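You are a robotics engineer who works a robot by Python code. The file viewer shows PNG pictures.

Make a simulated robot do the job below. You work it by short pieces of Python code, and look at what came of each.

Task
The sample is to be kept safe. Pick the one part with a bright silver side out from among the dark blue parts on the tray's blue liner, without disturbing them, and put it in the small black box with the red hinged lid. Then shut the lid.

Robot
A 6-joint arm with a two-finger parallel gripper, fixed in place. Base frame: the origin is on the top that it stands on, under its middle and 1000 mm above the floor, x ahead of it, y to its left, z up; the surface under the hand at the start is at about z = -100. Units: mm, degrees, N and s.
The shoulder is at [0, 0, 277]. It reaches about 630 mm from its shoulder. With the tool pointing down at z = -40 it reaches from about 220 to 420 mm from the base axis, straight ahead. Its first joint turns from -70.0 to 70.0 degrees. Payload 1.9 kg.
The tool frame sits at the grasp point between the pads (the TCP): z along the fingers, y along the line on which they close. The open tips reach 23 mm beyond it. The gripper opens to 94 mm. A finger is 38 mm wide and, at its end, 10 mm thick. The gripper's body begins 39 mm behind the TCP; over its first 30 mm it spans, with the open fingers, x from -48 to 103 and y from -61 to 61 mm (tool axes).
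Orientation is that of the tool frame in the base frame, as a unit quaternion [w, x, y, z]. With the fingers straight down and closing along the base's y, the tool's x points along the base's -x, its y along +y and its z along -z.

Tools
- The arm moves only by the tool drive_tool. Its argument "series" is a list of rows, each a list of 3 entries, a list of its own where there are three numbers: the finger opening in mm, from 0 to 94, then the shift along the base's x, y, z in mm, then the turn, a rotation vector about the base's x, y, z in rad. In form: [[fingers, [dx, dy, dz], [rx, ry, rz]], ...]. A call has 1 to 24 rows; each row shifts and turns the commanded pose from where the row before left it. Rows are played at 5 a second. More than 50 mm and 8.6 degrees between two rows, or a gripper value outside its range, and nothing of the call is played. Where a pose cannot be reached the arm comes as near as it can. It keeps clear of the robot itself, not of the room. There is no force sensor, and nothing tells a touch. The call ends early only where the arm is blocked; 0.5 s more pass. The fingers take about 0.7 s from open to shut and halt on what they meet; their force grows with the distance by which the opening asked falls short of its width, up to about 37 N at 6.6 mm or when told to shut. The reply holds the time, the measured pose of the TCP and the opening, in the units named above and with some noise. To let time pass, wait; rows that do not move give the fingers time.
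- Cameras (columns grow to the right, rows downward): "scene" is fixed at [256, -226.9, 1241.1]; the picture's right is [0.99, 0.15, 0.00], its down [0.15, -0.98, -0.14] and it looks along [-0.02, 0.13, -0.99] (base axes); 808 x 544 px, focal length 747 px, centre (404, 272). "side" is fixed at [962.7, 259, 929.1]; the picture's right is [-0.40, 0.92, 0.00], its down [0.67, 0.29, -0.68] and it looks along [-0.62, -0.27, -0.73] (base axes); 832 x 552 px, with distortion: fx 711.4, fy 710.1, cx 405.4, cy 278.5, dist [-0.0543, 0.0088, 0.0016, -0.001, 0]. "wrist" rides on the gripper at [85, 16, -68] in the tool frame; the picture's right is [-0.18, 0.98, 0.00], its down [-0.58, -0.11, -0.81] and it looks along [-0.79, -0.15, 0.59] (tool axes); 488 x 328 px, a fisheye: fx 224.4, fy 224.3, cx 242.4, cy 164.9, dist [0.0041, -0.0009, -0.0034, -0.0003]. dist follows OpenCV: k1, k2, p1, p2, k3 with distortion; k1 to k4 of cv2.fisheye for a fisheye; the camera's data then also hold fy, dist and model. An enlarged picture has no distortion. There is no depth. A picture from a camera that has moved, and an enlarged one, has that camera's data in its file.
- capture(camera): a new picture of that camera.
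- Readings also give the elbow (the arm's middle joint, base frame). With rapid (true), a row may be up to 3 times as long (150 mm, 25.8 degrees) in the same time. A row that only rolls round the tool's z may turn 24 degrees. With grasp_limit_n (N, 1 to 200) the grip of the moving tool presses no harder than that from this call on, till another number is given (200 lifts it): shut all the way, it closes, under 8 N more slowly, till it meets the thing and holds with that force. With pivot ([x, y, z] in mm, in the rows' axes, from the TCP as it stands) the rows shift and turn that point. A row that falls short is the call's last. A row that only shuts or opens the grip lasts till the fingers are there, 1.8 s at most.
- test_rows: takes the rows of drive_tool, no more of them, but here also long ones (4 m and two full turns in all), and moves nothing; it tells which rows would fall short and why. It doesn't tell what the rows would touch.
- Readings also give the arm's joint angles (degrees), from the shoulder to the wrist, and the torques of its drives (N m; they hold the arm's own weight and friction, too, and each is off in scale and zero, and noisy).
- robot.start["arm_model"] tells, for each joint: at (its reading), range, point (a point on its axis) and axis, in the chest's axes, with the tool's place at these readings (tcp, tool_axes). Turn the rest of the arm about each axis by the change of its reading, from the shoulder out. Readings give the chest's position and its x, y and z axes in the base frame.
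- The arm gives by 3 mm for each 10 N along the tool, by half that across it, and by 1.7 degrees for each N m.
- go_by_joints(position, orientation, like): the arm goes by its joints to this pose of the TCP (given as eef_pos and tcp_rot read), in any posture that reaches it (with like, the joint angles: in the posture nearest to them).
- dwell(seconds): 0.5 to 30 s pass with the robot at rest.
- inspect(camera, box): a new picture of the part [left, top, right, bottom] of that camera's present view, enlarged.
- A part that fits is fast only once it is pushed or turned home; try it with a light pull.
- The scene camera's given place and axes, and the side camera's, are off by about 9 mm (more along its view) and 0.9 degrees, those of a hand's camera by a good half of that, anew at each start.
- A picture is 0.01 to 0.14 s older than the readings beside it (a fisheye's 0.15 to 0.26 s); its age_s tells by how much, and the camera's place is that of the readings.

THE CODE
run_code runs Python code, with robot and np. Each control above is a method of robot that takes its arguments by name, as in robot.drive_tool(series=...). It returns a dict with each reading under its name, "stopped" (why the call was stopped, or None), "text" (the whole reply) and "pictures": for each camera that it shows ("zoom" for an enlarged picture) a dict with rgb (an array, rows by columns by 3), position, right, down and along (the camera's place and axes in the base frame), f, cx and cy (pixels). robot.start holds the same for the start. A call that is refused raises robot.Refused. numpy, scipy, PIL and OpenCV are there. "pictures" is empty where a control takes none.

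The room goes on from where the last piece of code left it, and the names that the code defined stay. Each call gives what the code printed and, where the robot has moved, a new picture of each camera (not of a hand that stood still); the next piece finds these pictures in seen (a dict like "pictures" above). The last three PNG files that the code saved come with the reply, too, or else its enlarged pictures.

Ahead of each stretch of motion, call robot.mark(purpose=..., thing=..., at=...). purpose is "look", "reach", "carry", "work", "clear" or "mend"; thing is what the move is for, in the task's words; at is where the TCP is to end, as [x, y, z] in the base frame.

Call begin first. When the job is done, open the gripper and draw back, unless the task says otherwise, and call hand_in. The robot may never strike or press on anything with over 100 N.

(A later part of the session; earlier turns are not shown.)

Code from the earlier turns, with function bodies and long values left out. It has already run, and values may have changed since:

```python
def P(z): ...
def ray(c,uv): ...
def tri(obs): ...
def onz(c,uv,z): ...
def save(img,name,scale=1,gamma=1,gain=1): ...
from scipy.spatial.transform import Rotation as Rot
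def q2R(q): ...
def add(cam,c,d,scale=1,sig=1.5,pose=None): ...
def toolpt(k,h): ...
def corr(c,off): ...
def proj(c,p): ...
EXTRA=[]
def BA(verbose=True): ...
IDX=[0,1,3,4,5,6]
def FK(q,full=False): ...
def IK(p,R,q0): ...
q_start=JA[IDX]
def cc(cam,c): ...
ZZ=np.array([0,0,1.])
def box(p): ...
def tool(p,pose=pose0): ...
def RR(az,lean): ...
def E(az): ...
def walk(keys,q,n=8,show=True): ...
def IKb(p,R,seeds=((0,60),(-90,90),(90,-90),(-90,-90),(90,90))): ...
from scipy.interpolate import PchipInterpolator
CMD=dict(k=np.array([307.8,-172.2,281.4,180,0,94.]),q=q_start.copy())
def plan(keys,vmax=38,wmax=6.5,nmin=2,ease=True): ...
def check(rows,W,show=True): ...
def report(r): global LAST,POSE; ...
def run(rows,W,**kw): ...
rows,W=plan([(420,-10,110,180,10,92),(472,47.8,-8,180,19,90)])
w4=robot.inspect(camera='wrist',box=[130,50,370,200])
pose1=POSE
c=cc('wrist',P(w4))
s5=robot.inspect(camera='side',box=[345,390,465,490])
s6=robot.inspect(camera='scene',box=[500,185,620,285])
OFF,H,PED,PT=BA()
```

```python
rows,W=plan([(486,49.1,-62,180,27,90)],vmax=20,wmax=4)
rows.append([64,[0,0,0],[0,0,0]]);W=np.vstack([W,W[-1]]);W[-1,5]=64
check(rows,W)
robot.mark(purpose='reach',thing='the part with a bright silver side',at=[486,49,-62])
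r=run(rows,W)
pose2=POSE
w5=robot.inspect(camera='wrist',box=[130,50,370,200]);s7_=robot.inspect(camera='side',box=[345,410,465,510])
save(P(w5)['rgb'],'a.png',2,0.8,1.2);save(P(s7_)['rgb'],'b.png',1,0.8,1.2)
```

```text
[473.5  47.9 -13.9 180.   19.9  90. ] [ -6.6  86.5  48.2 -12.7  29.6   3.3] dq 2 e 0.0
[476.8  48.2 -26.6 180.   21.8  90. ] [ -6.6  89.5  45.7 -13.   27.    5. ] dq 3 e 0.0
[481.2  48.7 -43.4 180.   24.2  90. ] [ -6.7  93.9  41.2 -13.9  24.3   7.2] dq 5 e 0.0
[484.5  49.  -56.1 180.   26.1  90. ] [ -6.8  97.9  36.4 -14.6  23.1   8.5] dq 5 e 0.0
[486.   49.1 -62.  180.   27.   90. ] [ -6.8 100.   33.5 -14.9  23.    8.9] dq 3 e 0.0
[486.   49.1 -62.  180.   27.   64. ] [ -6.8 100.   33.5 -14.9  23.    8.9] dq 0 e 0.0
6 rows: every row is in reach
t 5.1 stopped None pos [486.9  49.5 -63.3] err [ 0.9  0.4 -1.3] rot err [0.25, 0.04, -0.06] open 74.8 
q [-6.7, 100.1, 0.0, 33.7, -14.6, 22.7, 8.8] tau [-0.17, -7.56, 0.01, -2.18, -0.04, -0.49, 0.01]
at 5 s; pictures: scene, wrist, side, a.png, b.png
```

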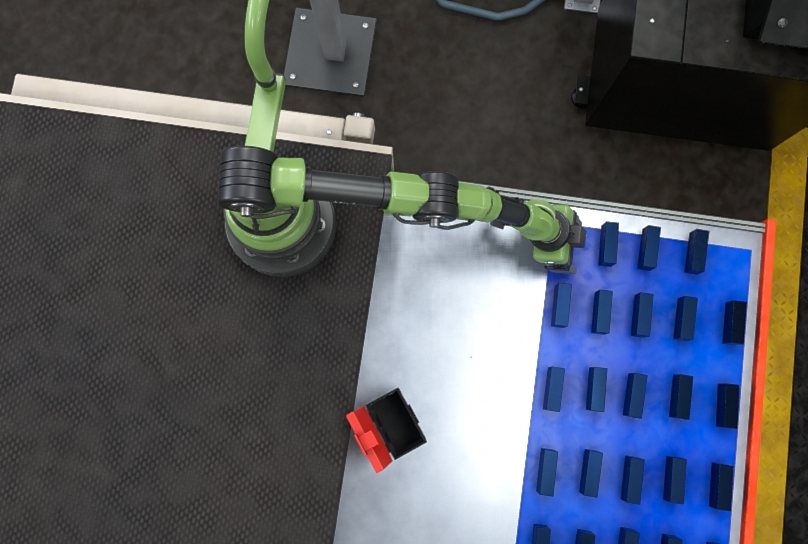

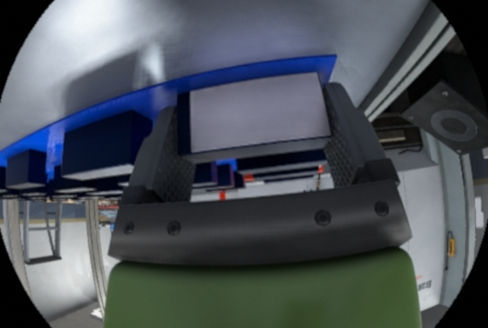

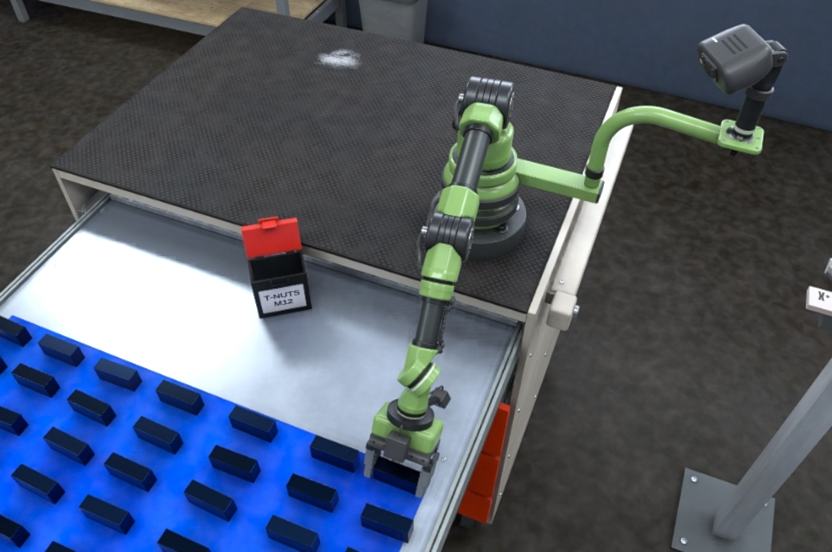

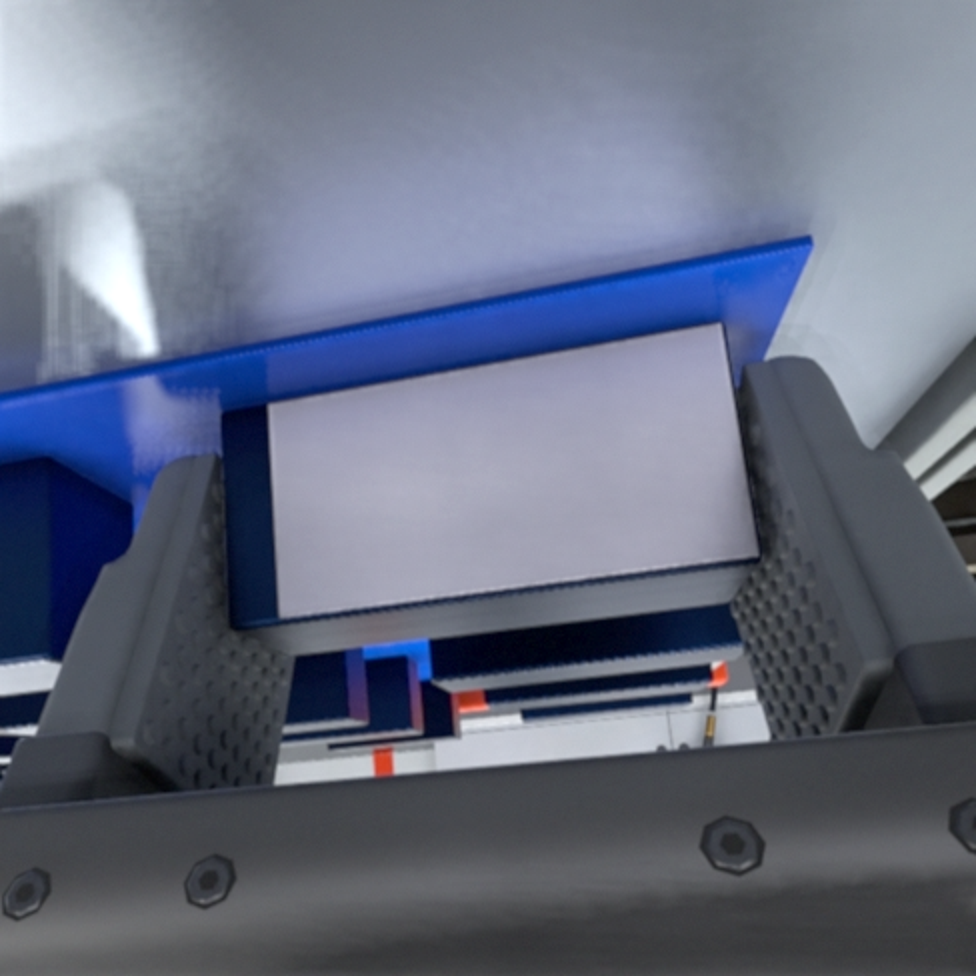

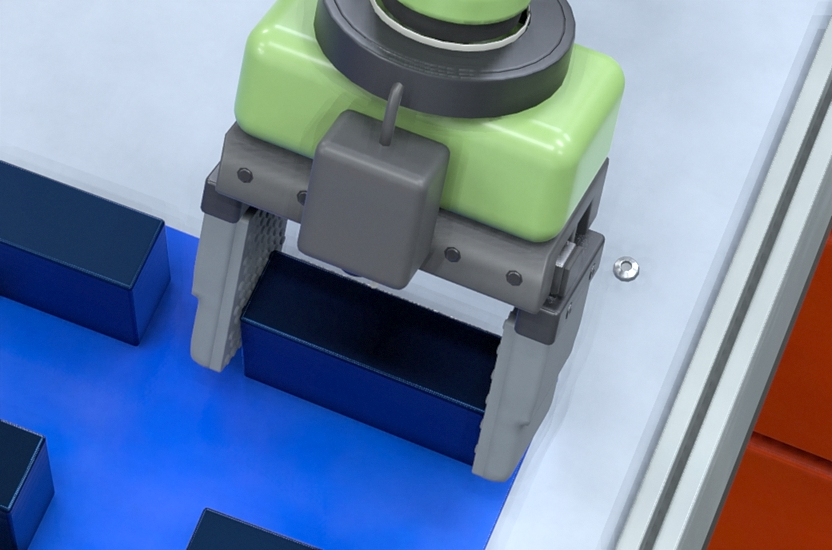

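```python
x=robot.capture(camera='wrist');print(x.get('opening'),x.get('eef_pos'))
rows,W=plan([(476,48,-28,180,19,64),(440,10,-15,160,14,64),(402,-60,-36,133,24,64),(397,-70,-56,130,27,64),(397,-70,-64,130,27,64)],vmax=26,wmax=5.5)
check(rows,W)
for spot,ha in(((397,-70),40),):
    for beta in(35,45):
        g=np.array([*spot,-65.])-E(ha)*46
        q=IKb(g,RR(ha,-beta));print(q,FK(q,True)[2])
```

```text
None None
[484.3  49.  -53.8 180.   25.1  64. ] [ -6.8  97.7  35.4 -14.1  25.5   6.8] dq 3 e 0.0
[479.9  48.6 -36.2 180.   21.1  64. ] [ -6.6  93.6  38.2 -13.2  31.6   2.7] dq 6 e 0.0
[467.5  43.2 -22.3 177.7  16.9  64. ] [ -6.2  88.4  45.3 -13.8  34.3   3.7] dq 7 e 0.0
[458.4  33.9 -18.4 172.5  15.4  64. ] [ -5.5  85.7  50.5 -15.6  33.5  10.1] dq 6 e 0.0
[450.6  24.3 -16.2 167.3  14.5  64. ] [ -4.7  83.7  54.8 -17.5  32.4  16.8] dq 7 e 0.0
[442.9  14.  -15.1 161.9  14.   64. ] [ -3.8  82.1  58.7 -19.5  30.8  23.9] dq 7 e 0.0
[434.7   2.3 -15.3 156.6  14.2  64. ] [ -2.7  80.5  63.2 -22.4  28.   32.3] dq 8 e 0.0
[427.3 -10.2 -16.9 151.3  15.3  64. ] [ -1.6  79.4  67.4 -27.8  24.5  43.5] dq 11 e 0.0
[420.4 -23.  -19.7 146.2  17.   64. ] [ -0.6  78.8  71.1 -37.   21.3  58.1] dq 15 e 0.0
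[413.9 -36.  -23.9 141.3  19.2  64. ] [  0.3  78.8  74.2 -50.6  19.2  76.5] dq 18 e 0.0
[407.4 -49.3 -29.7 136.6  21.7  64. ] [  1.1  79.4  76.5 -67.4  18.9  97.1] dq 21 e 0.0
[400.6 -62.7 -38.7 132.1  24.7  64. ] [  1.8  81.1  77.8 -84.3  20.6 116.7] dq 20 e 0.0
[397.  -70.  -55.1 130.   27.   64. ] [  2.   84.7  76.  -94.4  22.8 127.5] dq 11 e 0.0
[397. -70. -64. 130.  27.  64.] [  2.   86.7  74.  -94.3  22.8 127.4] dq 2 e 0.0
14 rows: every row is in reach
[29.2 87.8 78.4 80.6 37.6 15. ] [array([  0.,   0., 170.]), array([  0.,   0., 277.]), array([ 225.6, -126. ,  262.5]), array([ 259.7, -145.1,  205.4]), array([ 288.4, -161.2,   71.8]), array([ 314.8, -139.1,   22.7])]
[32.9 91.5 76.4 81.6 49.7  4.2] [array([  0.,   0., 170.]), array([  0.,   0., 277.]), array([ 215.7, -139.5,  245.9]), array([ 247.1, -159.8,  187.6]), array([ 271.3, -175.5,   53.1]), array([ 303.9, -148.2,   10.7])]
at 5 s; pictures: scene, wrist, side
```

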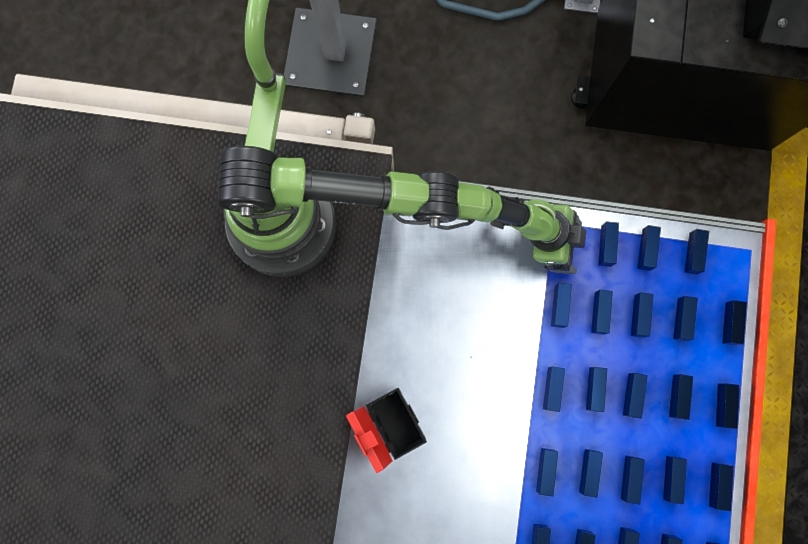

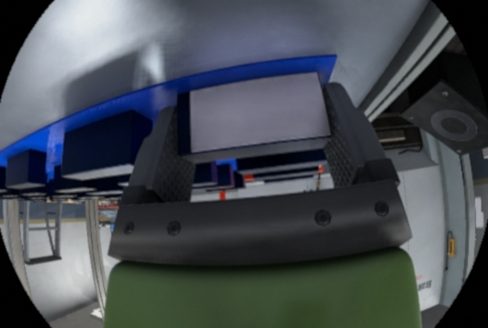

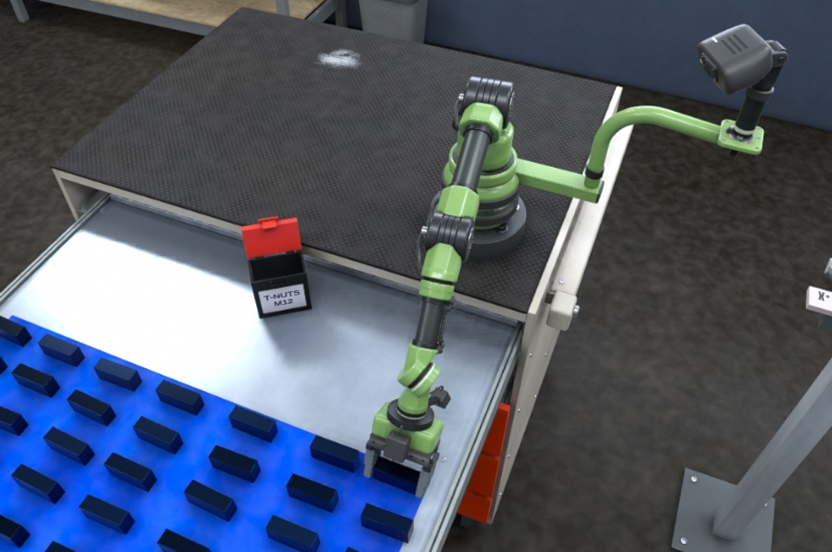

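```python
def plan(keys,vmax=38,wmax=6.5,jmax=13,nmin=2,ease=True):
    K=np.array([CMD['k']]+[list(k) for k in keys],float)
    def ang(a,b): return np.degrees(Rot.from_matrix(RR(*b[3:5])@RR(*a[3:5]).T).magnitude())
    L=np.array([max(np.linalg.norm(b[:3]-a[:3])/vmax,ang(a,b)/wmax,1e-3) for a,b in zip(K[:-1],K[1:])])
    s=np.concatenate([[0],np.cumsum(L)]);f=PchipInterpolator(s,K)
    ss=np.linspace(0,s[-1],60);D=f(ss);q=CMD['q'].copy();Q=[]
    for k in D: q,e=IK(k[:3],RR(*k[3:5]),q);Q.append(q)
    dq=abs(np.diff(Q,axis=0)).max(1)
    dl=np.array([max(np.linalg.norm(b[:3]-a[:3])/vmax,ang(a,b)/wmax,d/jmax,1e-6) for a,b,d in zip(D[:-1],D[1:],dq)]);cl=np.concatenate([[0],np.cumsum(dl)])
    n=max(nmin,int(np.ceil(cl[-1]+(1.8 if ease else 0))))
    w=np.ones(n)
    if ease and n>=4: w[0]=w[-1]=.35;w[1]=w[-2]=.75
    elif ease and n==3: w[0]=w[-1]=.6
    t=np.cumsum(w)/w.sum()*cl[-1]
    W=f(np.interp(t,cl,ss));W[-1]=K[-1]
    rows=[];prev=K[0]
    for k in W:
        rv=Rot.from_matrix(RR(*k[3:5])@RR(*prev[3:5]).T).as_rotvec()
        rows.append([round(float(np.clip(k[5],0,94)),1),[round(float(x),3) for x in k[:3]-prev[:3]],[round(float(x),6) for x in rv]]);prev=k
    return rows,W
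rows,W=plan([(476,48,-28,180,19,64),(440,10,-15,160,14,64),(402,-60,-36,133,24,64),(397,-70,-55,130,27,64),(397,-70,-63.5,130,27,64)],vmax=24,wmax=5.5)
check(rows,W,False);print(W[-4:])
robot.mark(purpose='carry',thing='the part with a bright silver side (to the bare tray, for a grip that fits the box)',at=[397,-70,-63.5])
r=run(rows,W)
pose3=POSE
w6=robot.inspect(camera='wrist',box=[130,50,370,200])
uv=proj(cc('side',seen['side']),POSE[0]);s8_=robot.inspect(camera='side',box=[uv[0]-60,uv[1]-50,uv[0]+60,uv[1]+40])
save(P(w6)['rgb'],'a.png',2,0.8,1.2);save(P(s8_)['rgb'],'b.png',1,0.8,1.2)
```

```text
16 rows: every row is in reach
[[404.  -56.  -33.4 134.3  23.1  64. ]
 [399.6 -64.7 -41.3 131.5  25.3  64. ]
 [397.  -70.  -55.3 130.   27.   64. ]
 [397.  -70.  -63.5 130.   27.   64. ]]
t 8.9 stopped None pos [395.5 -69.7 -61.5] err [-1.5  0.3  2. ] rot err [-0.14, -0.09, 0.24] open 74.8 
q [1.9, 86.1, 0.0, 75.0, -96.0, 23.0, 129.0] tau [-0.41, -7.44, 0.13, -1.37, -0.07, 0.23, -0.05]
at 9 s; pictures: scene, wrist, side, a.png, b.png
```

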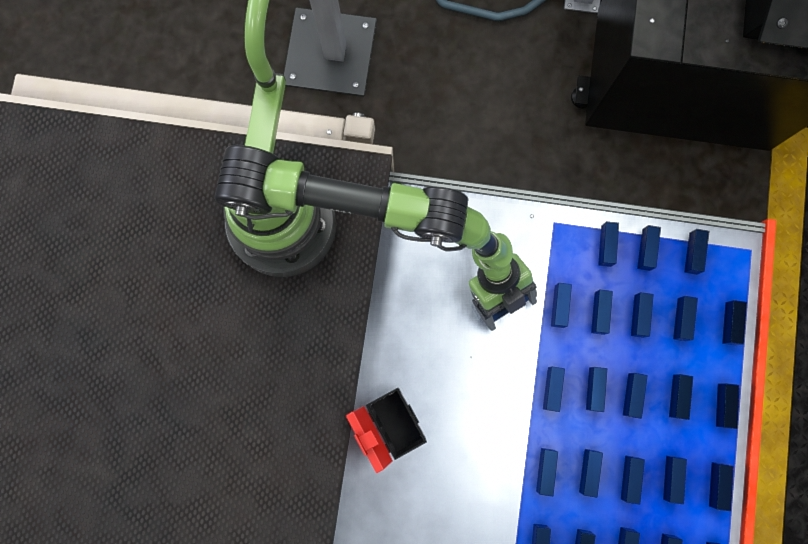

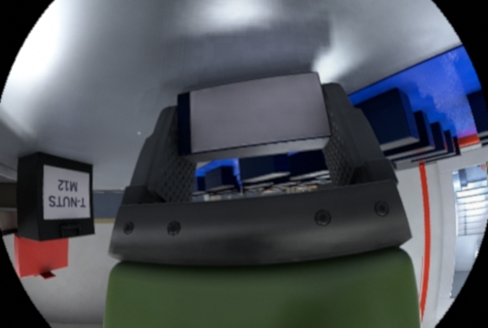

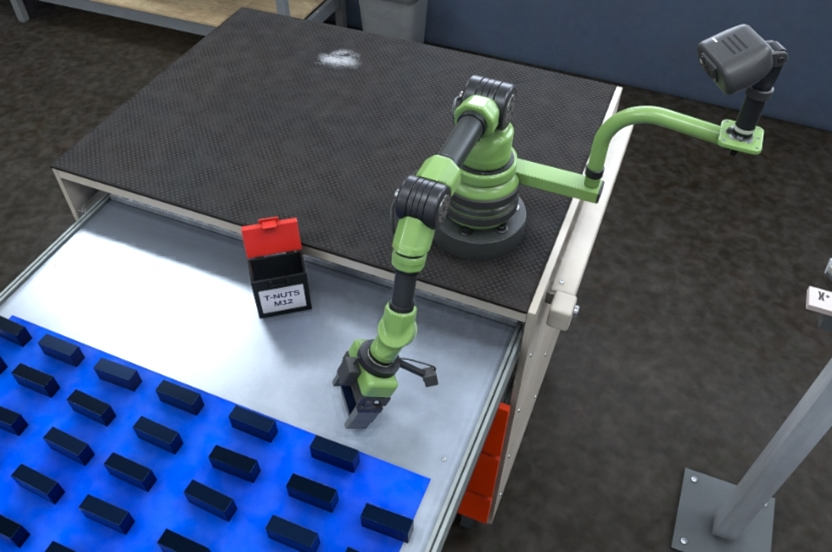

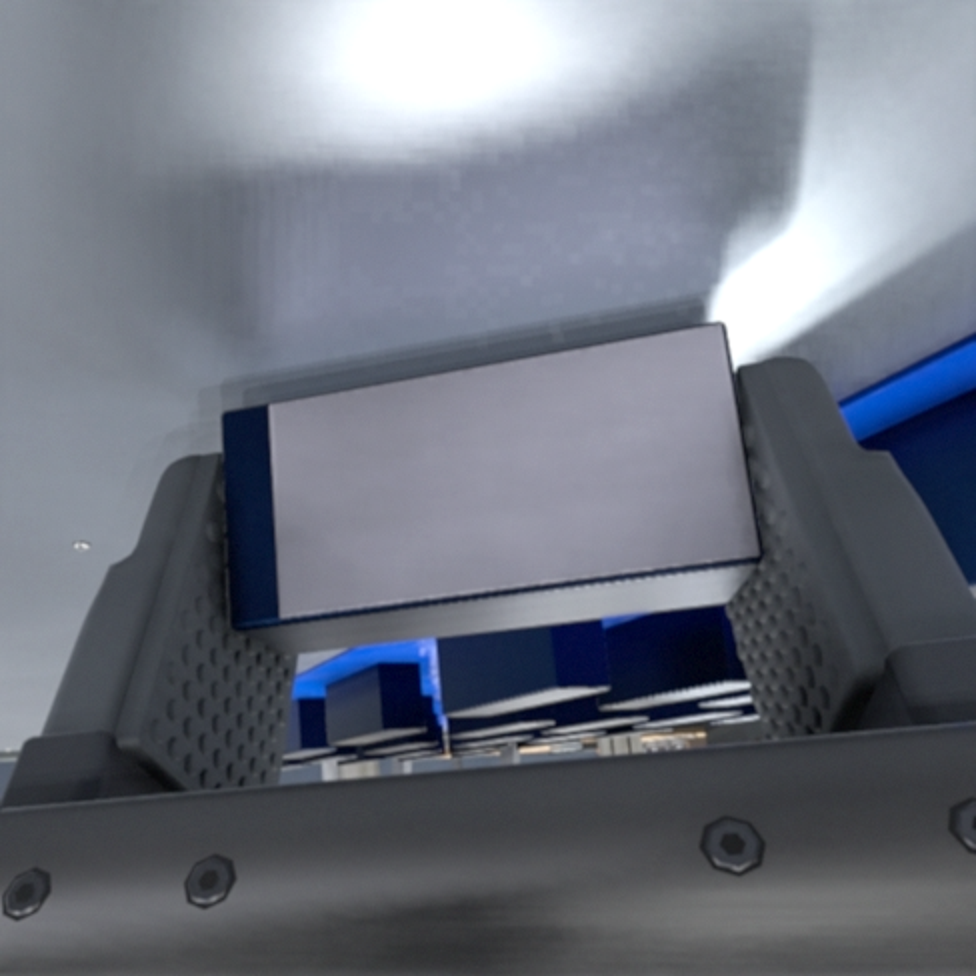

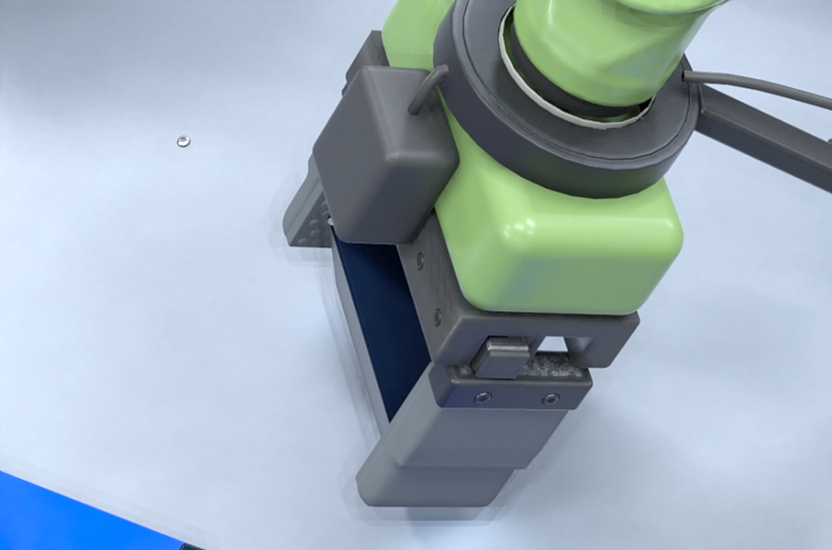

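```python
w7=robot.inspect(camera='wrist',box=[5,140,110,285])
rows=[[64,[0,0,-3.5],[0,0,0]],[64,[0,0,0],[0,0,0]],[90,[0,0,0],[0,0,0]]]
W=np.array([CMD['k']]);W[-1,2]-=3.5;W[-1,5]=90
r=run(rows,W)
pose4=POSE
w8=robot.inspect(camera='wrist',box=[130,50,370,200])
save(P(w8)['rgb'],'a.png',2,0.8,1.2);save(P(w7)['rgb'],'b.png',2,0.6,1.6)
c=cc('wrist',P(w7))
for k in('bF+','bF-','bB+','bF+b','bF-b','lit+','lit-','lot+'): print(k,proj(c,PT[k])*2)
```

```text
t 10.0 stopped None pos [397.3 -70.3 -66.2] err [ 0.3 -0.3  0.8] rot err [-0.04, -0.14, 0.26] open 89.6 
q [2.0, 87.1, 0.0, 73.8, -95.7, 22.9, 128.6] tau [-0.43, -6.45, 0.11, -1.29, 0.06, 0.25, -0.07]
bF+ [332.8 295.4]
bF- [564.  237.7]
bB+ [207.1 302.9]
bF+b [362.3  47.6]
bF-b [569.8  81.1]
lit+ [138.4 469.7]
lit- [446.1 341.6]
lot+ [114.3 458.5]
at 10 s; pictures: scene, wrist, side, a.png, b.png
```

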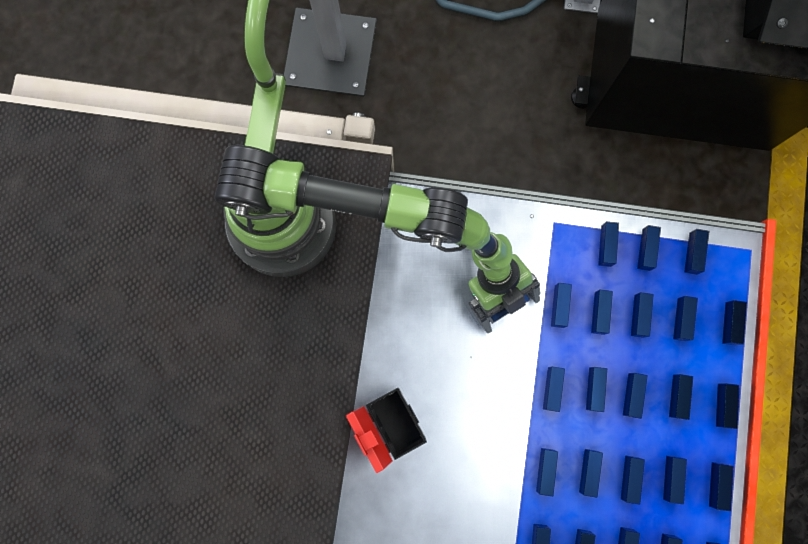

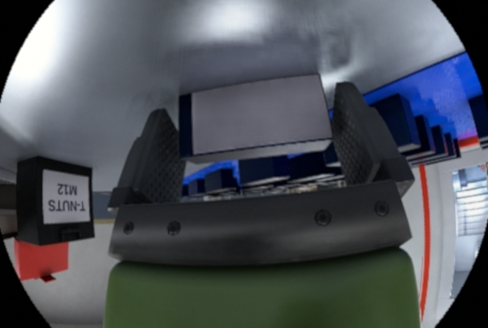

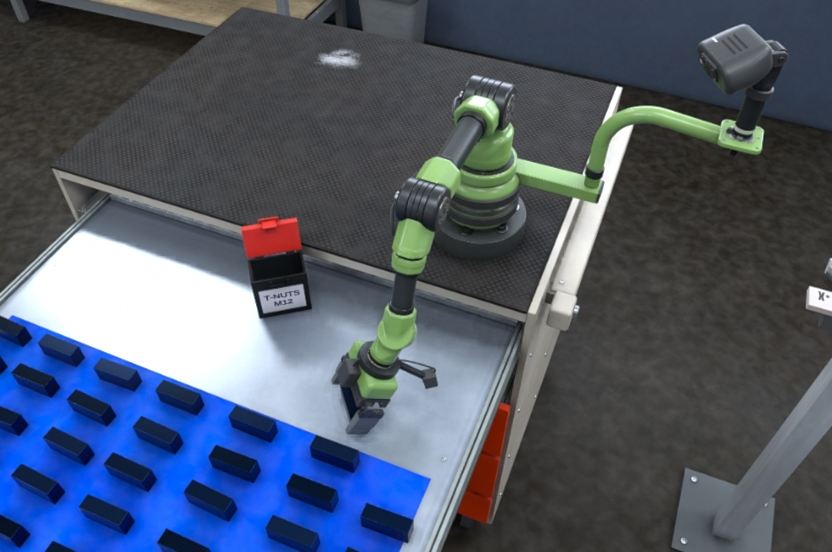

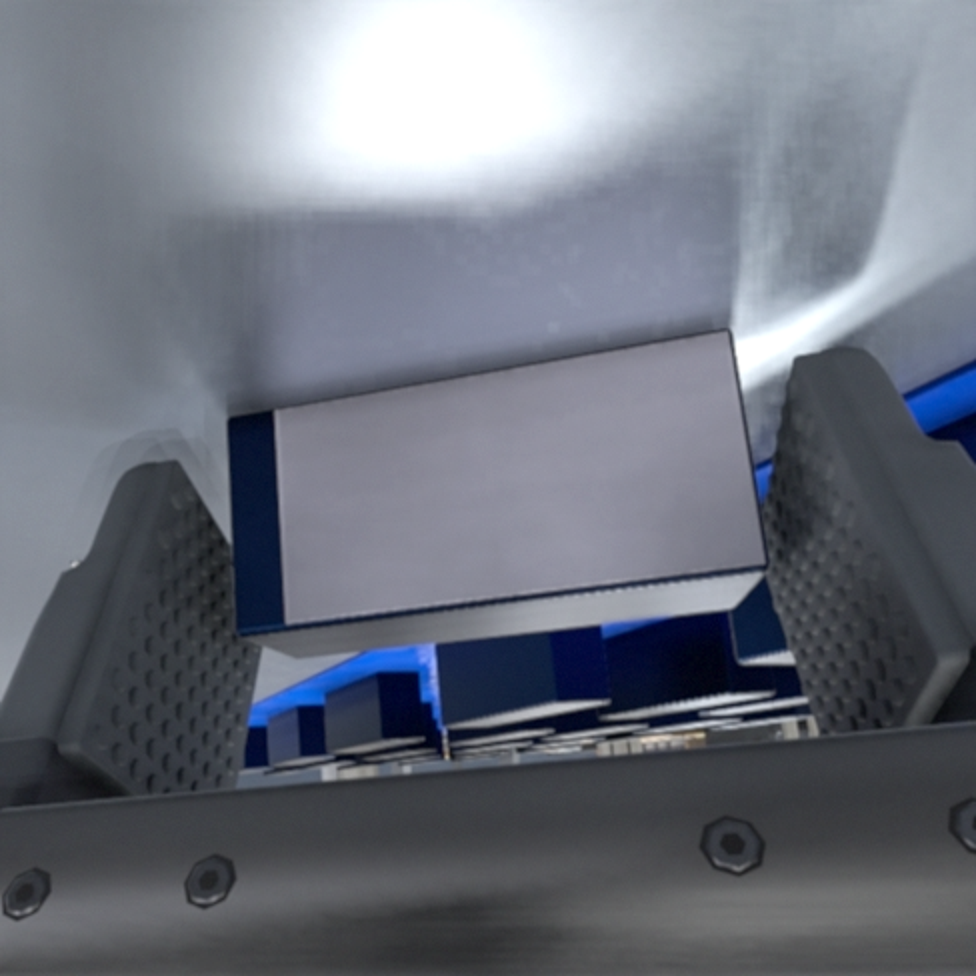

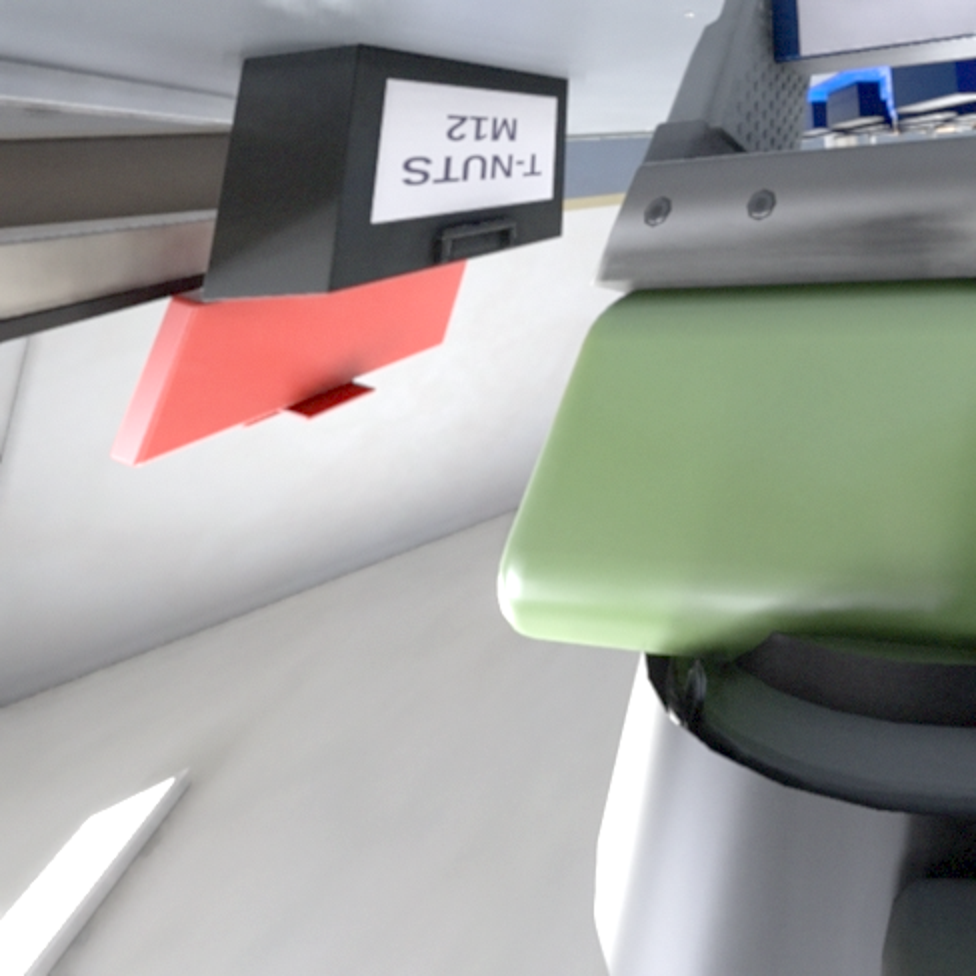

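```python
add('wrist',P(w7),{'bF+':(329,291),'bF-':(562,235),'bF+b':(358,44),'bF-b':(568,79),'lit+':(135,464),'lit-':(443,341),'lot+':(112,456)},2,1.2,pose3)
OFF,H,PED,PT=BA(False);print({k:PT[k] for k in('bF+','bF-','bB+','bB-','bF+b')})
pc=np.array([399.5,-71.8,0]);g=pc-E(40)*47.9;g[2]=-67.5
pre=g-E(40)*5+ZZ*13
rows,W=plan([(394,-66,-42,130,19,90),(390,-66,-22,124,10,88),(378,-80,-12,85,-10,66),(364,-100,-24,48,-33,48),(pre[0],pre[1],-42,40,-43,46),(*pre,40,-45,46)],vmax=24,wmax=7.5,jmax=17)
check(rows,W)
def fingerpts(k,n=5):
    R=RR(*k[3:5]);o=k[5]/2
    L=[(x,s*y,z) for x in np.linspace(-19,19,9) for s in(1,-1) for y in(o,o+5,o+10) for z in(23,15,5,-5)]
    return k[:3]+np.array(L)@R.T
def dpart(p):
    d=np.stack([abs((p-pc)@E(40))-37.2,abs((p-pc)@E(130))-11.5,p[:,2]+65],1)
    return np.linalg.norm(np.maximum(d,0),axis=1).min()
print([round(dpart(fingerpts(k)),1) for k in W])
```

```text
{'bF+': array([ 230.2, -239.5,   -2.2]), 'bF-': array([ 289.5, -318.7,   -2.1]), 'bB+': array([ 182.8, -275.1,   -2.2]), 'bB-': array([ 242.1, -354.4,   -2.2]), 'bF+b': array([ 230. , -239.4, -100. ])}
[396.4 -68.9 -61.3 130.   25.3  90. ] [  2.3  85.8  74.1 -88.4  21.5 122. ] dq 7 e 0.0
[395.3 -67.  -51.4 130.   22.3  90. ] [  3.   83.3  75.3 -75.6  19.7 109.7] dq 13 e 0.0
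[393.9 -66.  -41.5 130.   18.8  90. ] [  3.9  81.   75.8 -59.1  19.2  92.7] dq 17 e 0.0
[392.4 -66.  -32.2 128.7  15.2  89.6] [  5.   79.2  75.4 -42.5  21.2  75.8] dq 17 e 0.0
[390.1 -66.  -22.2 124.3  10.3  88.1] [  6.3  77.8  73.4 -26.8  27.   60.5] dq 16 e 0.0
[387.7 -66.7 -18.7 118.4   5.7  85.4] [  7.8  77.9  70.7 -18.1  33.   53.7] dq 9 e 0.0
[385.6 -68.6 -16.1 111.9   2.1  81.8] [  9.3  78.   68.7 -12.9  37.4  51.9] dq 5 e 0.0
[383.7 -71.2 -14.2 105.1  -1.   77.8] [10.9 78.2 67.4 -8.9 40.4 52.3] dq 4 e 0.0
[381.9 -74.1 -13.   98.2  -3.8  73.6] [12.5 78.2 66.9 -4.9 42.3 53.4] dq 4 e 0.0
[380.  -77.2 -12.2  91.4  -6.8  69.5] [14.3 78.2 67.  -0.3 43.2 54.3] dq 5 e 0.0
[377.9 -80.1 -12.   84.8 -10.1  65.9] [16.2 78.1 67.7  5.3 43.3 54.3] dq 6 e 0.0
[375.7 -83.1 -12.4  78.2 -13.7  62.4] [18.3 78.  69.1 12.1 42.7 53.3] dq 7 e 0.0
[373.5 -86.3 -13.5  71.7 -17.2  58.9] [20.4 77.9 71.1 19.9 41.3 51.4] dq 8 e 0.0
[371.2 -89.8 -15.3  65.2 -20.9  55.5] [22.6 77.9 73.6 29.2 39.6 48. ] dq 9 e 0.0
[368.8 -93.4 -17.7  58.8 -24.7  52.3] [24.7 78.1 76.4 40.2 38.1 42.3] dq 11 e 0.0
[366.3 -97.  -20.9  52.7 -29.   49.7] [27.  78.7 79.2 52.9 37.7 33.7] dq 13 e 0.0
[ 363.5 -100.6  -24.8   47.1  -33.8   47.7] [29.3 79.8 81.9 65.7 39.4 22.9] dq 13 e 0.0
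[ 360.3 -104.4  -32.6   41.9  -39.3   46.4] [31.8 82.4 83.5 77.1 43.5 11.4] dq 12 e 0.0
[ 359.  -105.8  -46.    40.   -43.8   46. ] [33.7 86.8 81.1 80.6 48.6  4.9] dq 6 e 0.0
[ 359.  -105.8  -54.5   40.   -45.    46. ] [34.1 89.2 78.7 80.3 50.   4.1] dq 2 e 0.0
20 rows: every row is in reach
[np.float64(7.3), np.float64(7.7), np.float64(7.2), np.float64(10.1), np.float64(18.6), np.float64(22.3), np.float64(25.4), np.float64(27.7), np.float64(28.8), np.float64(29.6), np.float64(29.8), np.float64(29.3), np.float64(27.7), np.float64(25.2), np.float64(22.3), np.float64(19.5), np.float64(17.9), np.float64(15.3), np.float64(11.8), np.float64(11.5)]
at 10 s; pictures: scene, wrist, side
```

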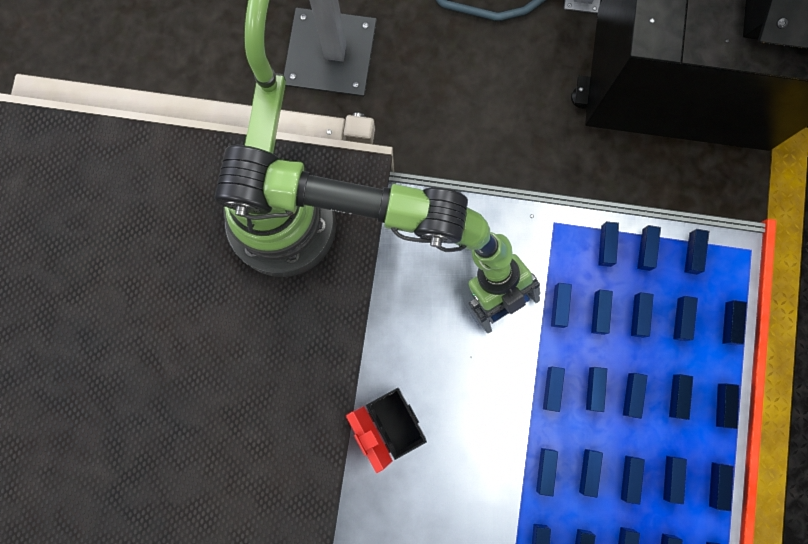

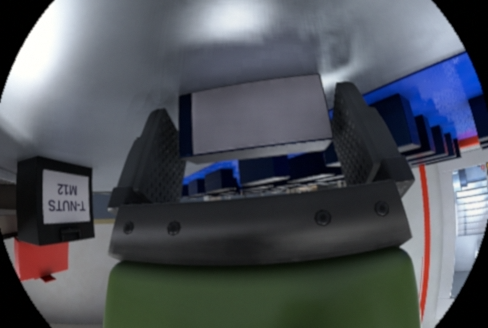

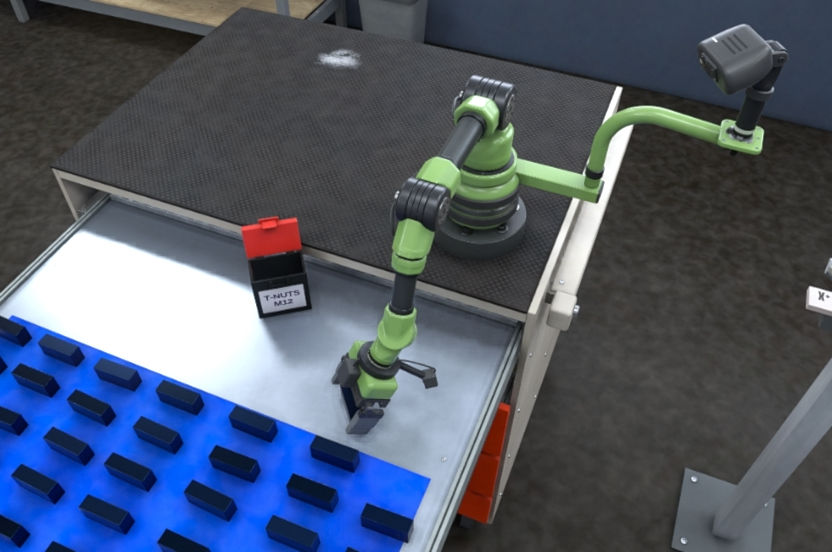

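```python
robot.mark(purpose='reach',thing='one end of the part with a bright silver side',at=[float(x) for x in np.round(g,1)])
r=run(rows,W)
pose5=POSE
w9=robot.inspect(camera='wrist',box=[150,20,340,200])
def zoomat(cam,p,hw=55,hh=40):
    uv=proj(cc(cam,robot.start['pictures'][cam]),np.array(p,float));return robot.inspect(camera=cam,box=[uv[0]-hw,uv[1]-hh,uv[0]+hw,uv[1]+hh])
s9=zoomat('side',[385,-85,-70]);s10=zoomat('scene',[385,-85,-70])
save(P(w9)['rgb'],'a.png',2,0.8,1.2);save(P(s9)['rgb'],'b.png',1,0.8,1.2);save(P(s10)['rgb'],'c.png',1,0.8,1.1)
```

```text
t 14.5 stopped None pos [ 359.5 -106.   -54.8] err [ 0.5 -0.2 -0.3] rot err [-0.07, -0.08, -0.04] open 46.4 
q [34.3, 89.3, 0.0, 78.6, 80.2, 50.1, 3.9] tau [-0.37, -6.7, -0.06, -0.49, 0.25, 0.58, -0.01]
at 15 s; pictures: scene, wrist, side, a.png, b.png, c.png
```

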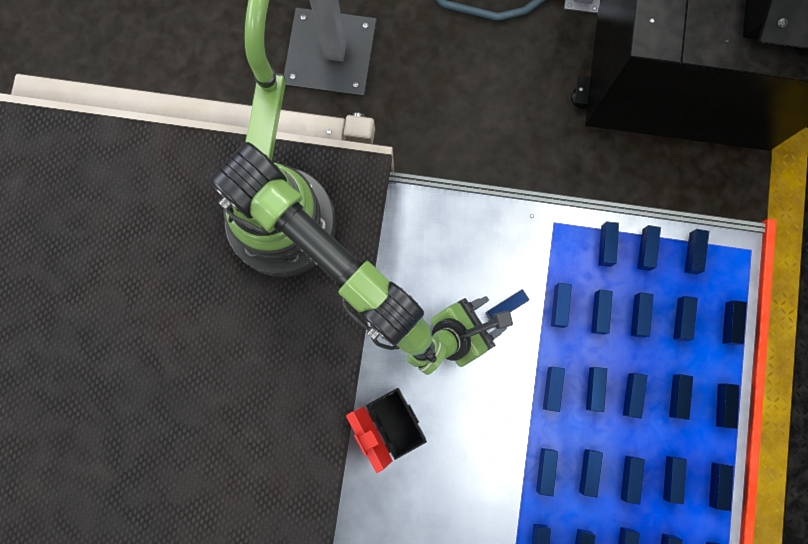

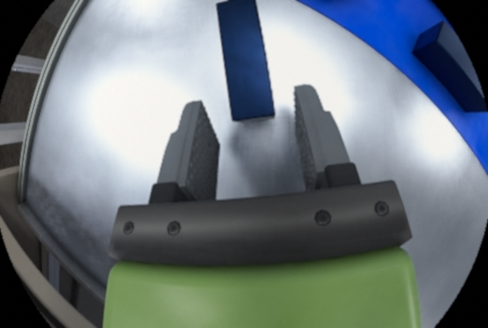

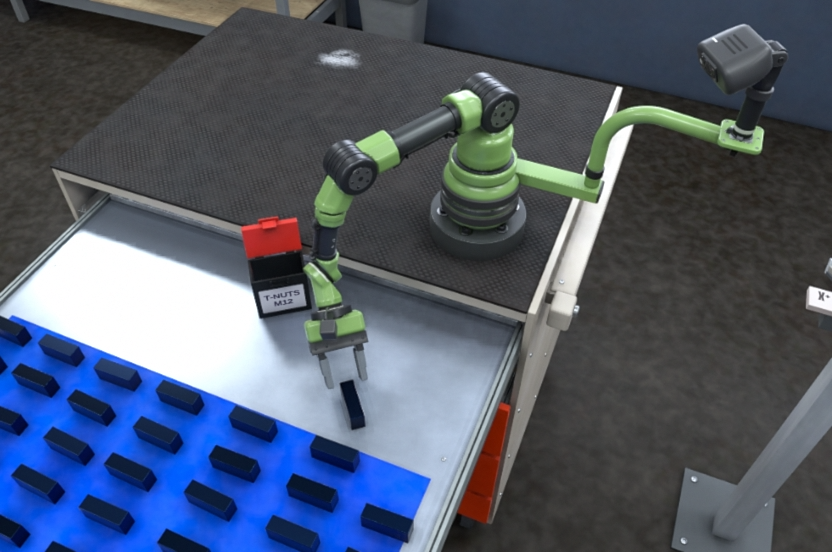

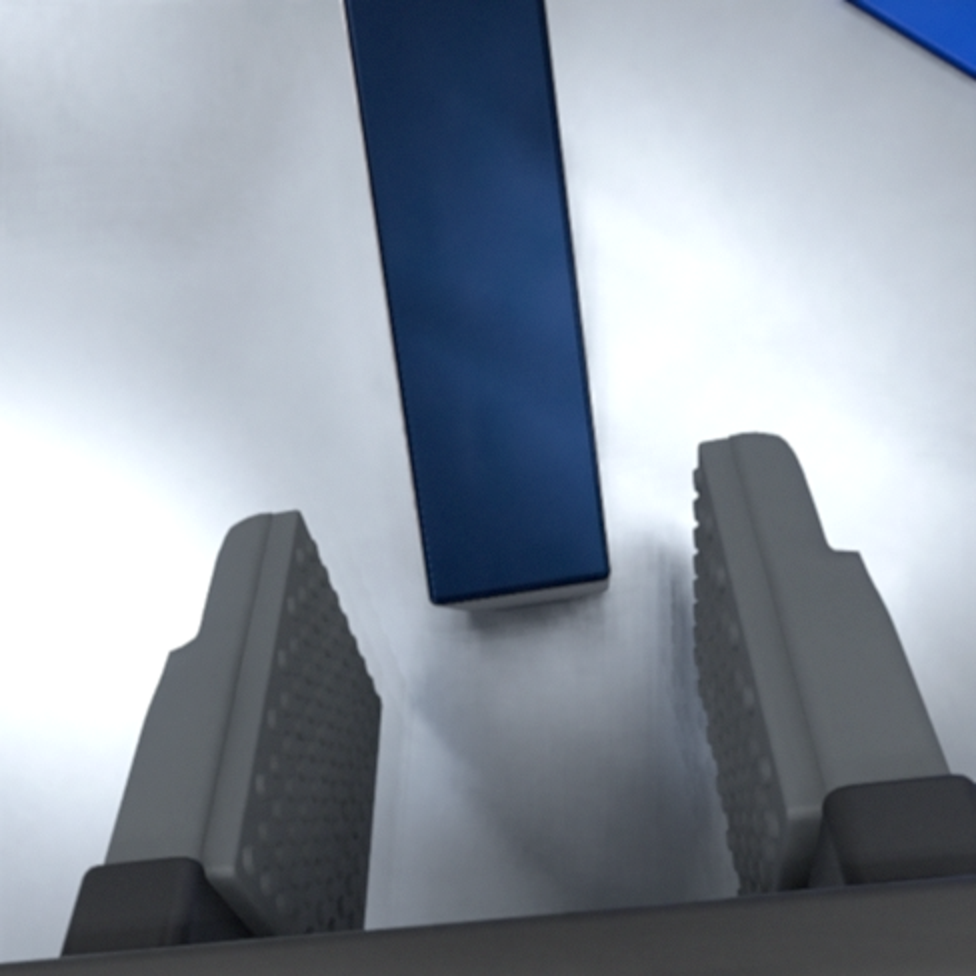

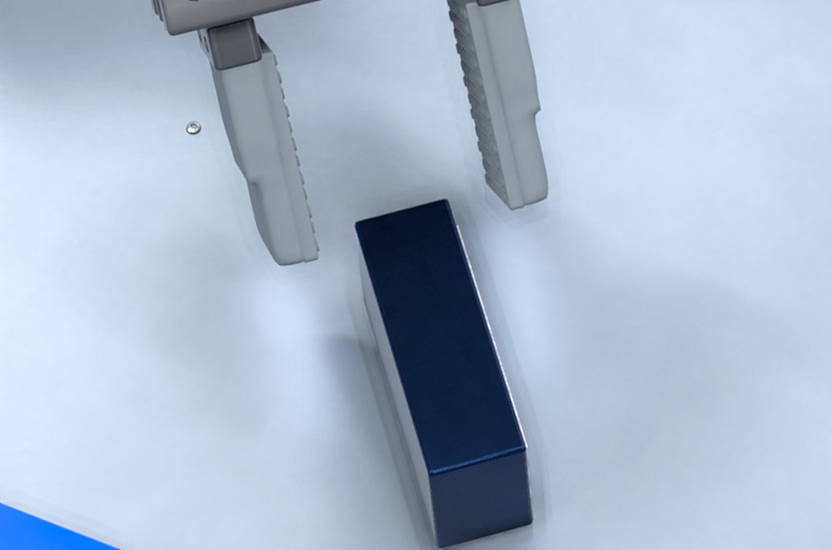

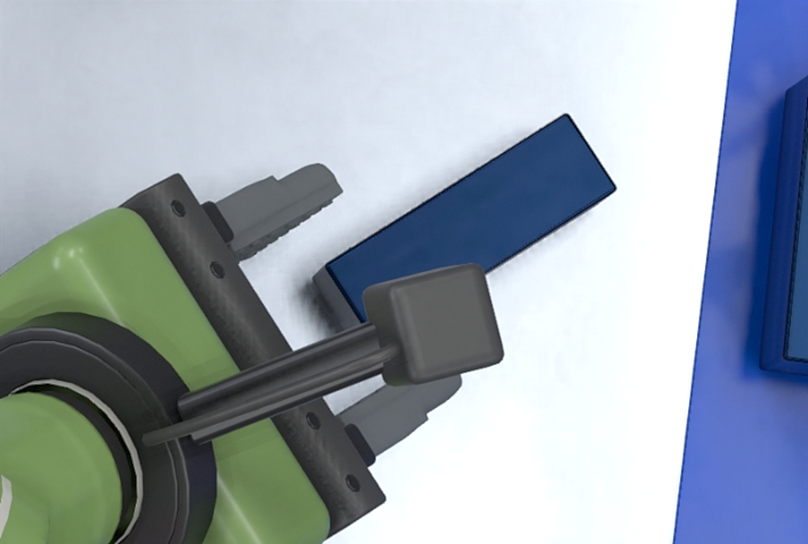

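```python
add('wrist',P(w9),dict(qNL=(430,602),qNR=(610,575)),2,1.0,pose5)
add('side',P(s9),dict(qNL=(448,199),qNR=(355,223),qFL=(526,447),qFR=(429,472),qFLb=(532,523),qFRb=(439,549)))
add('scene',P(s10),dict(qNL=(326,265),qFL=(568,113),qFR=(617,188)))
EXTRA.append(lambda off,h,ped,pt:list((pt['qFL']-pt['qFLb'])[:2]/.5)+list((pt['qFR']-pt['qFRb'])[:2]/.5)+[(pt[k][2]-pt['qNL'][2])/.3 for k in('qNR','qFL','qFR')]+[(pt['qFLb'][2]-pt['bF+b'][2])/.7])
OFF,H,PED,PT=BA()
N=(PT['qNL']+PT['qNR'])/2;F=(PT['qFL']+PT['qFR'])/2
print(N,F,np.linalg.norm(F-N),np.degrees(np.arctan2(*(F-N)[[1,0]])),np.linalg.norm(PT['qNL']-PT['qNR']))
for k,p in [('L',(19,-23.2,23)),('R',(19,23.2,23))]:
    pw=pose5[0]+pose5[1]@np.array(p);print(k,pw,proj(cc('side',P(s9)),pw),proj(cc('scene',P(s10)),pw),2*proj(cc('wrist',P(w9)),pw))
print(tool(tri([(cc('side',P(s9)),(512,209)),(cc('scene',P(s10)),(343,191)),(cc('wrist',P(w9)),(150,256))])[0],pose5))
```

```text
side mat [-0.3 -3.9]
wrist T:iLf [4.4 0. ]
wrist T:iLn [3.  2.5]
wrist bF+ [2.1 1.4]
wrist bF+b [2.  1.1]
wrist lit- [1.9 0.4]
cost 46.59462483641265 {'scene': [-6.4, 6.94, 5.06, 0.84, -0.4, 0.8], 'side': [3.65, -3.3, 5.21, -0.31, 0.25, 0.51], 'wrist': [-5.15, 2.68, 0.72, -0.24, -0.6, 0.37]} [ 20.6  61.9 -36.6] [90. 40.]
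bB+ [ 182.7 -276.4   -3.1] [0.7 0.5 0.9]
bB- [ 241.8 -355.8   -3. ] [0.8 0.5 0.9]
bF+ [ 229.9 -240.9   -3.1] [0.6 0.4 0.8]
bF+b [ 229.7 -240.9 -101.1] [0.7 0.5 0.9]
bF- [ 289.1 -320.2   -3.1] [0.7 0.4 0.9]
bF-b [ 289.  -320.2 -100.9] [0.8 0.6 1. ]
f1 [-250.5  663.7 -989.5] [2.4 3.3 5.2]
f2 [ -50.7  663.5 -989.5] [2.1 3.  5.2]
f3 [-279.7  893.5 -992.8] [2.5 3.9 4.9]
f4 [ -20.2  634.1 -992.9] [2.  2.9 4.9]
floorB- [ 242.8 -351.  -100.1] [0.9 0.9 3.4]
lib+ [ 180.6 -278.1   -1.2] [0.8 0.6 1.3]
lib- [ 239.2 -357.5   -1.7] [0.8 0.6 1.3]
liner [466.8  93.7 -99.5] [0.6 0.4 0.8]
lit+ [ 167.3 -286.7   54.3] [0.8 0.5 1. ]
lit- [ 227.1 -366.9   53.8] [0.7 0.5 1. ]
lot+ [ 157.3 -294.5   51.1] [0.8 0.5 1. ]
lot- [ 217.1 -373.8   52.5] [0.8 0.6 1.2]
mat [165.  147.3  -0.9] [0.9 0.9 0.8]
mat2 [ 166.3 -889.4   -0. ] [2.1 2.3 0.7]
pBL [478.7  11.3 -64.5] [0.5 0.3 0.7]
pBLb [478.6  11.4 -98.9] [0.6 0.3 0.9]
pBR [501.3  11.5 -64.6] [0.6 0.3 0.7]
pBRb [501.2  11.3 -99.3] [0.6 0.4 0.9]
pTL [478.2  84.9 -64.5] [0.6 0.3 0.7]
pTR [501.2  85.  -64.3] [0.7 0.3 0.7]
pTRb [500.9  85.1 -99.2] [0.7 0.4 1. ]
qFL [421.1 -40.4 -66.7] [0.5 0.3 0.8]
qFLb [ 421.   -40.5 -101. ] [0.6 0.4 1. ]
qFR [436.  -58.2 -66.6] [0.5 0.3 0.8]
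qFRb [ 435.9  -58.1 -101.2] [0.7 0.5 1.4]
qNL [364.8 -88.3 -66.8] [0.4 0.3 0.8]
qNR [ 380.  -106.2  -66.8] [0.4 0.3 0.8]
riv2 [ 46.4 182.7 -30.5] [0.9 1.1 1.5]
rivet [ 426.5   99.6 -100.9] [0.6 0.4 0.9]
wall [162.5 161.7  -3.6] [0.8 0.9 1.4]
[372.4 -97.2 -66.8] [428.6 -49.3 -66.7] 73.83372259760007 40.45680095079172 23.47906531886685
L [367.4 -69.1 -57.7] [510.7 210.5] [349.6 189.2] [292.  495.7]
R [ 397.2 -104.7  -57.6] [323.9 258. ] [448.6 343.2] [682.3 428.7]
[ 16.4 -23.6  23.4]
at 15 s; pictures: none, as the robot has not moved
```

```python
g=N-9.3*E(40.4);g[2]=-69.3
rows,W=plan([(*g,40.3,-45,46)],vmax=10,nmin=2,ease=False)
rows.append([10,[0,0,0],[0,0,0]]);W=np.vstack([W,W[-1]]);W[-1,5]=10
print(rows)
robot.mark(purpose='reach',thing='one end of the part with a bright silver side',at=[float(x) for x in np.round(g,1)])
r=run(rows,W)
pose6=POSE
w10=robot.inspect(camera='wrist',box=[150,20,340,200])
s11=zoomat('side',[385,-85,-70]);s12=zoomat('scene',[385,-85,-70])
save(P(w10)['rgb'],'a.png',2,0.8,1.2);save(P(s11)['rgb'],'b.png',1,0.8,1.2);save(P(s12)['rgb'],'c.png',1,0.8,1.1)
```

```text
[[46.0, [3.16, 1.266, -7.4], [0.0, 0.0, 0.002618]], [46.0, [3.16, 1.266, -7.4], [-0.0, -0.0, 0.002618]], [10, [0, 0, 0], [0, 0, 0]]]
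t 15.8 stopped None pos [ 364.7 -103.5  -69.2] err [-0.6 -0.2  0.1] rot err [-0.04, -0.11, -0.06] open 23.6 
q [33.1, 92.8, 0.0, 73.4, 79.5, 49.7, 6.5] tau [-0.25, -6.49, 0.03, -1.0, 0.43, 0.72, -0.02]
at 16 s; pictures: scene, wrist, side, a.png, b.png, c.png
```

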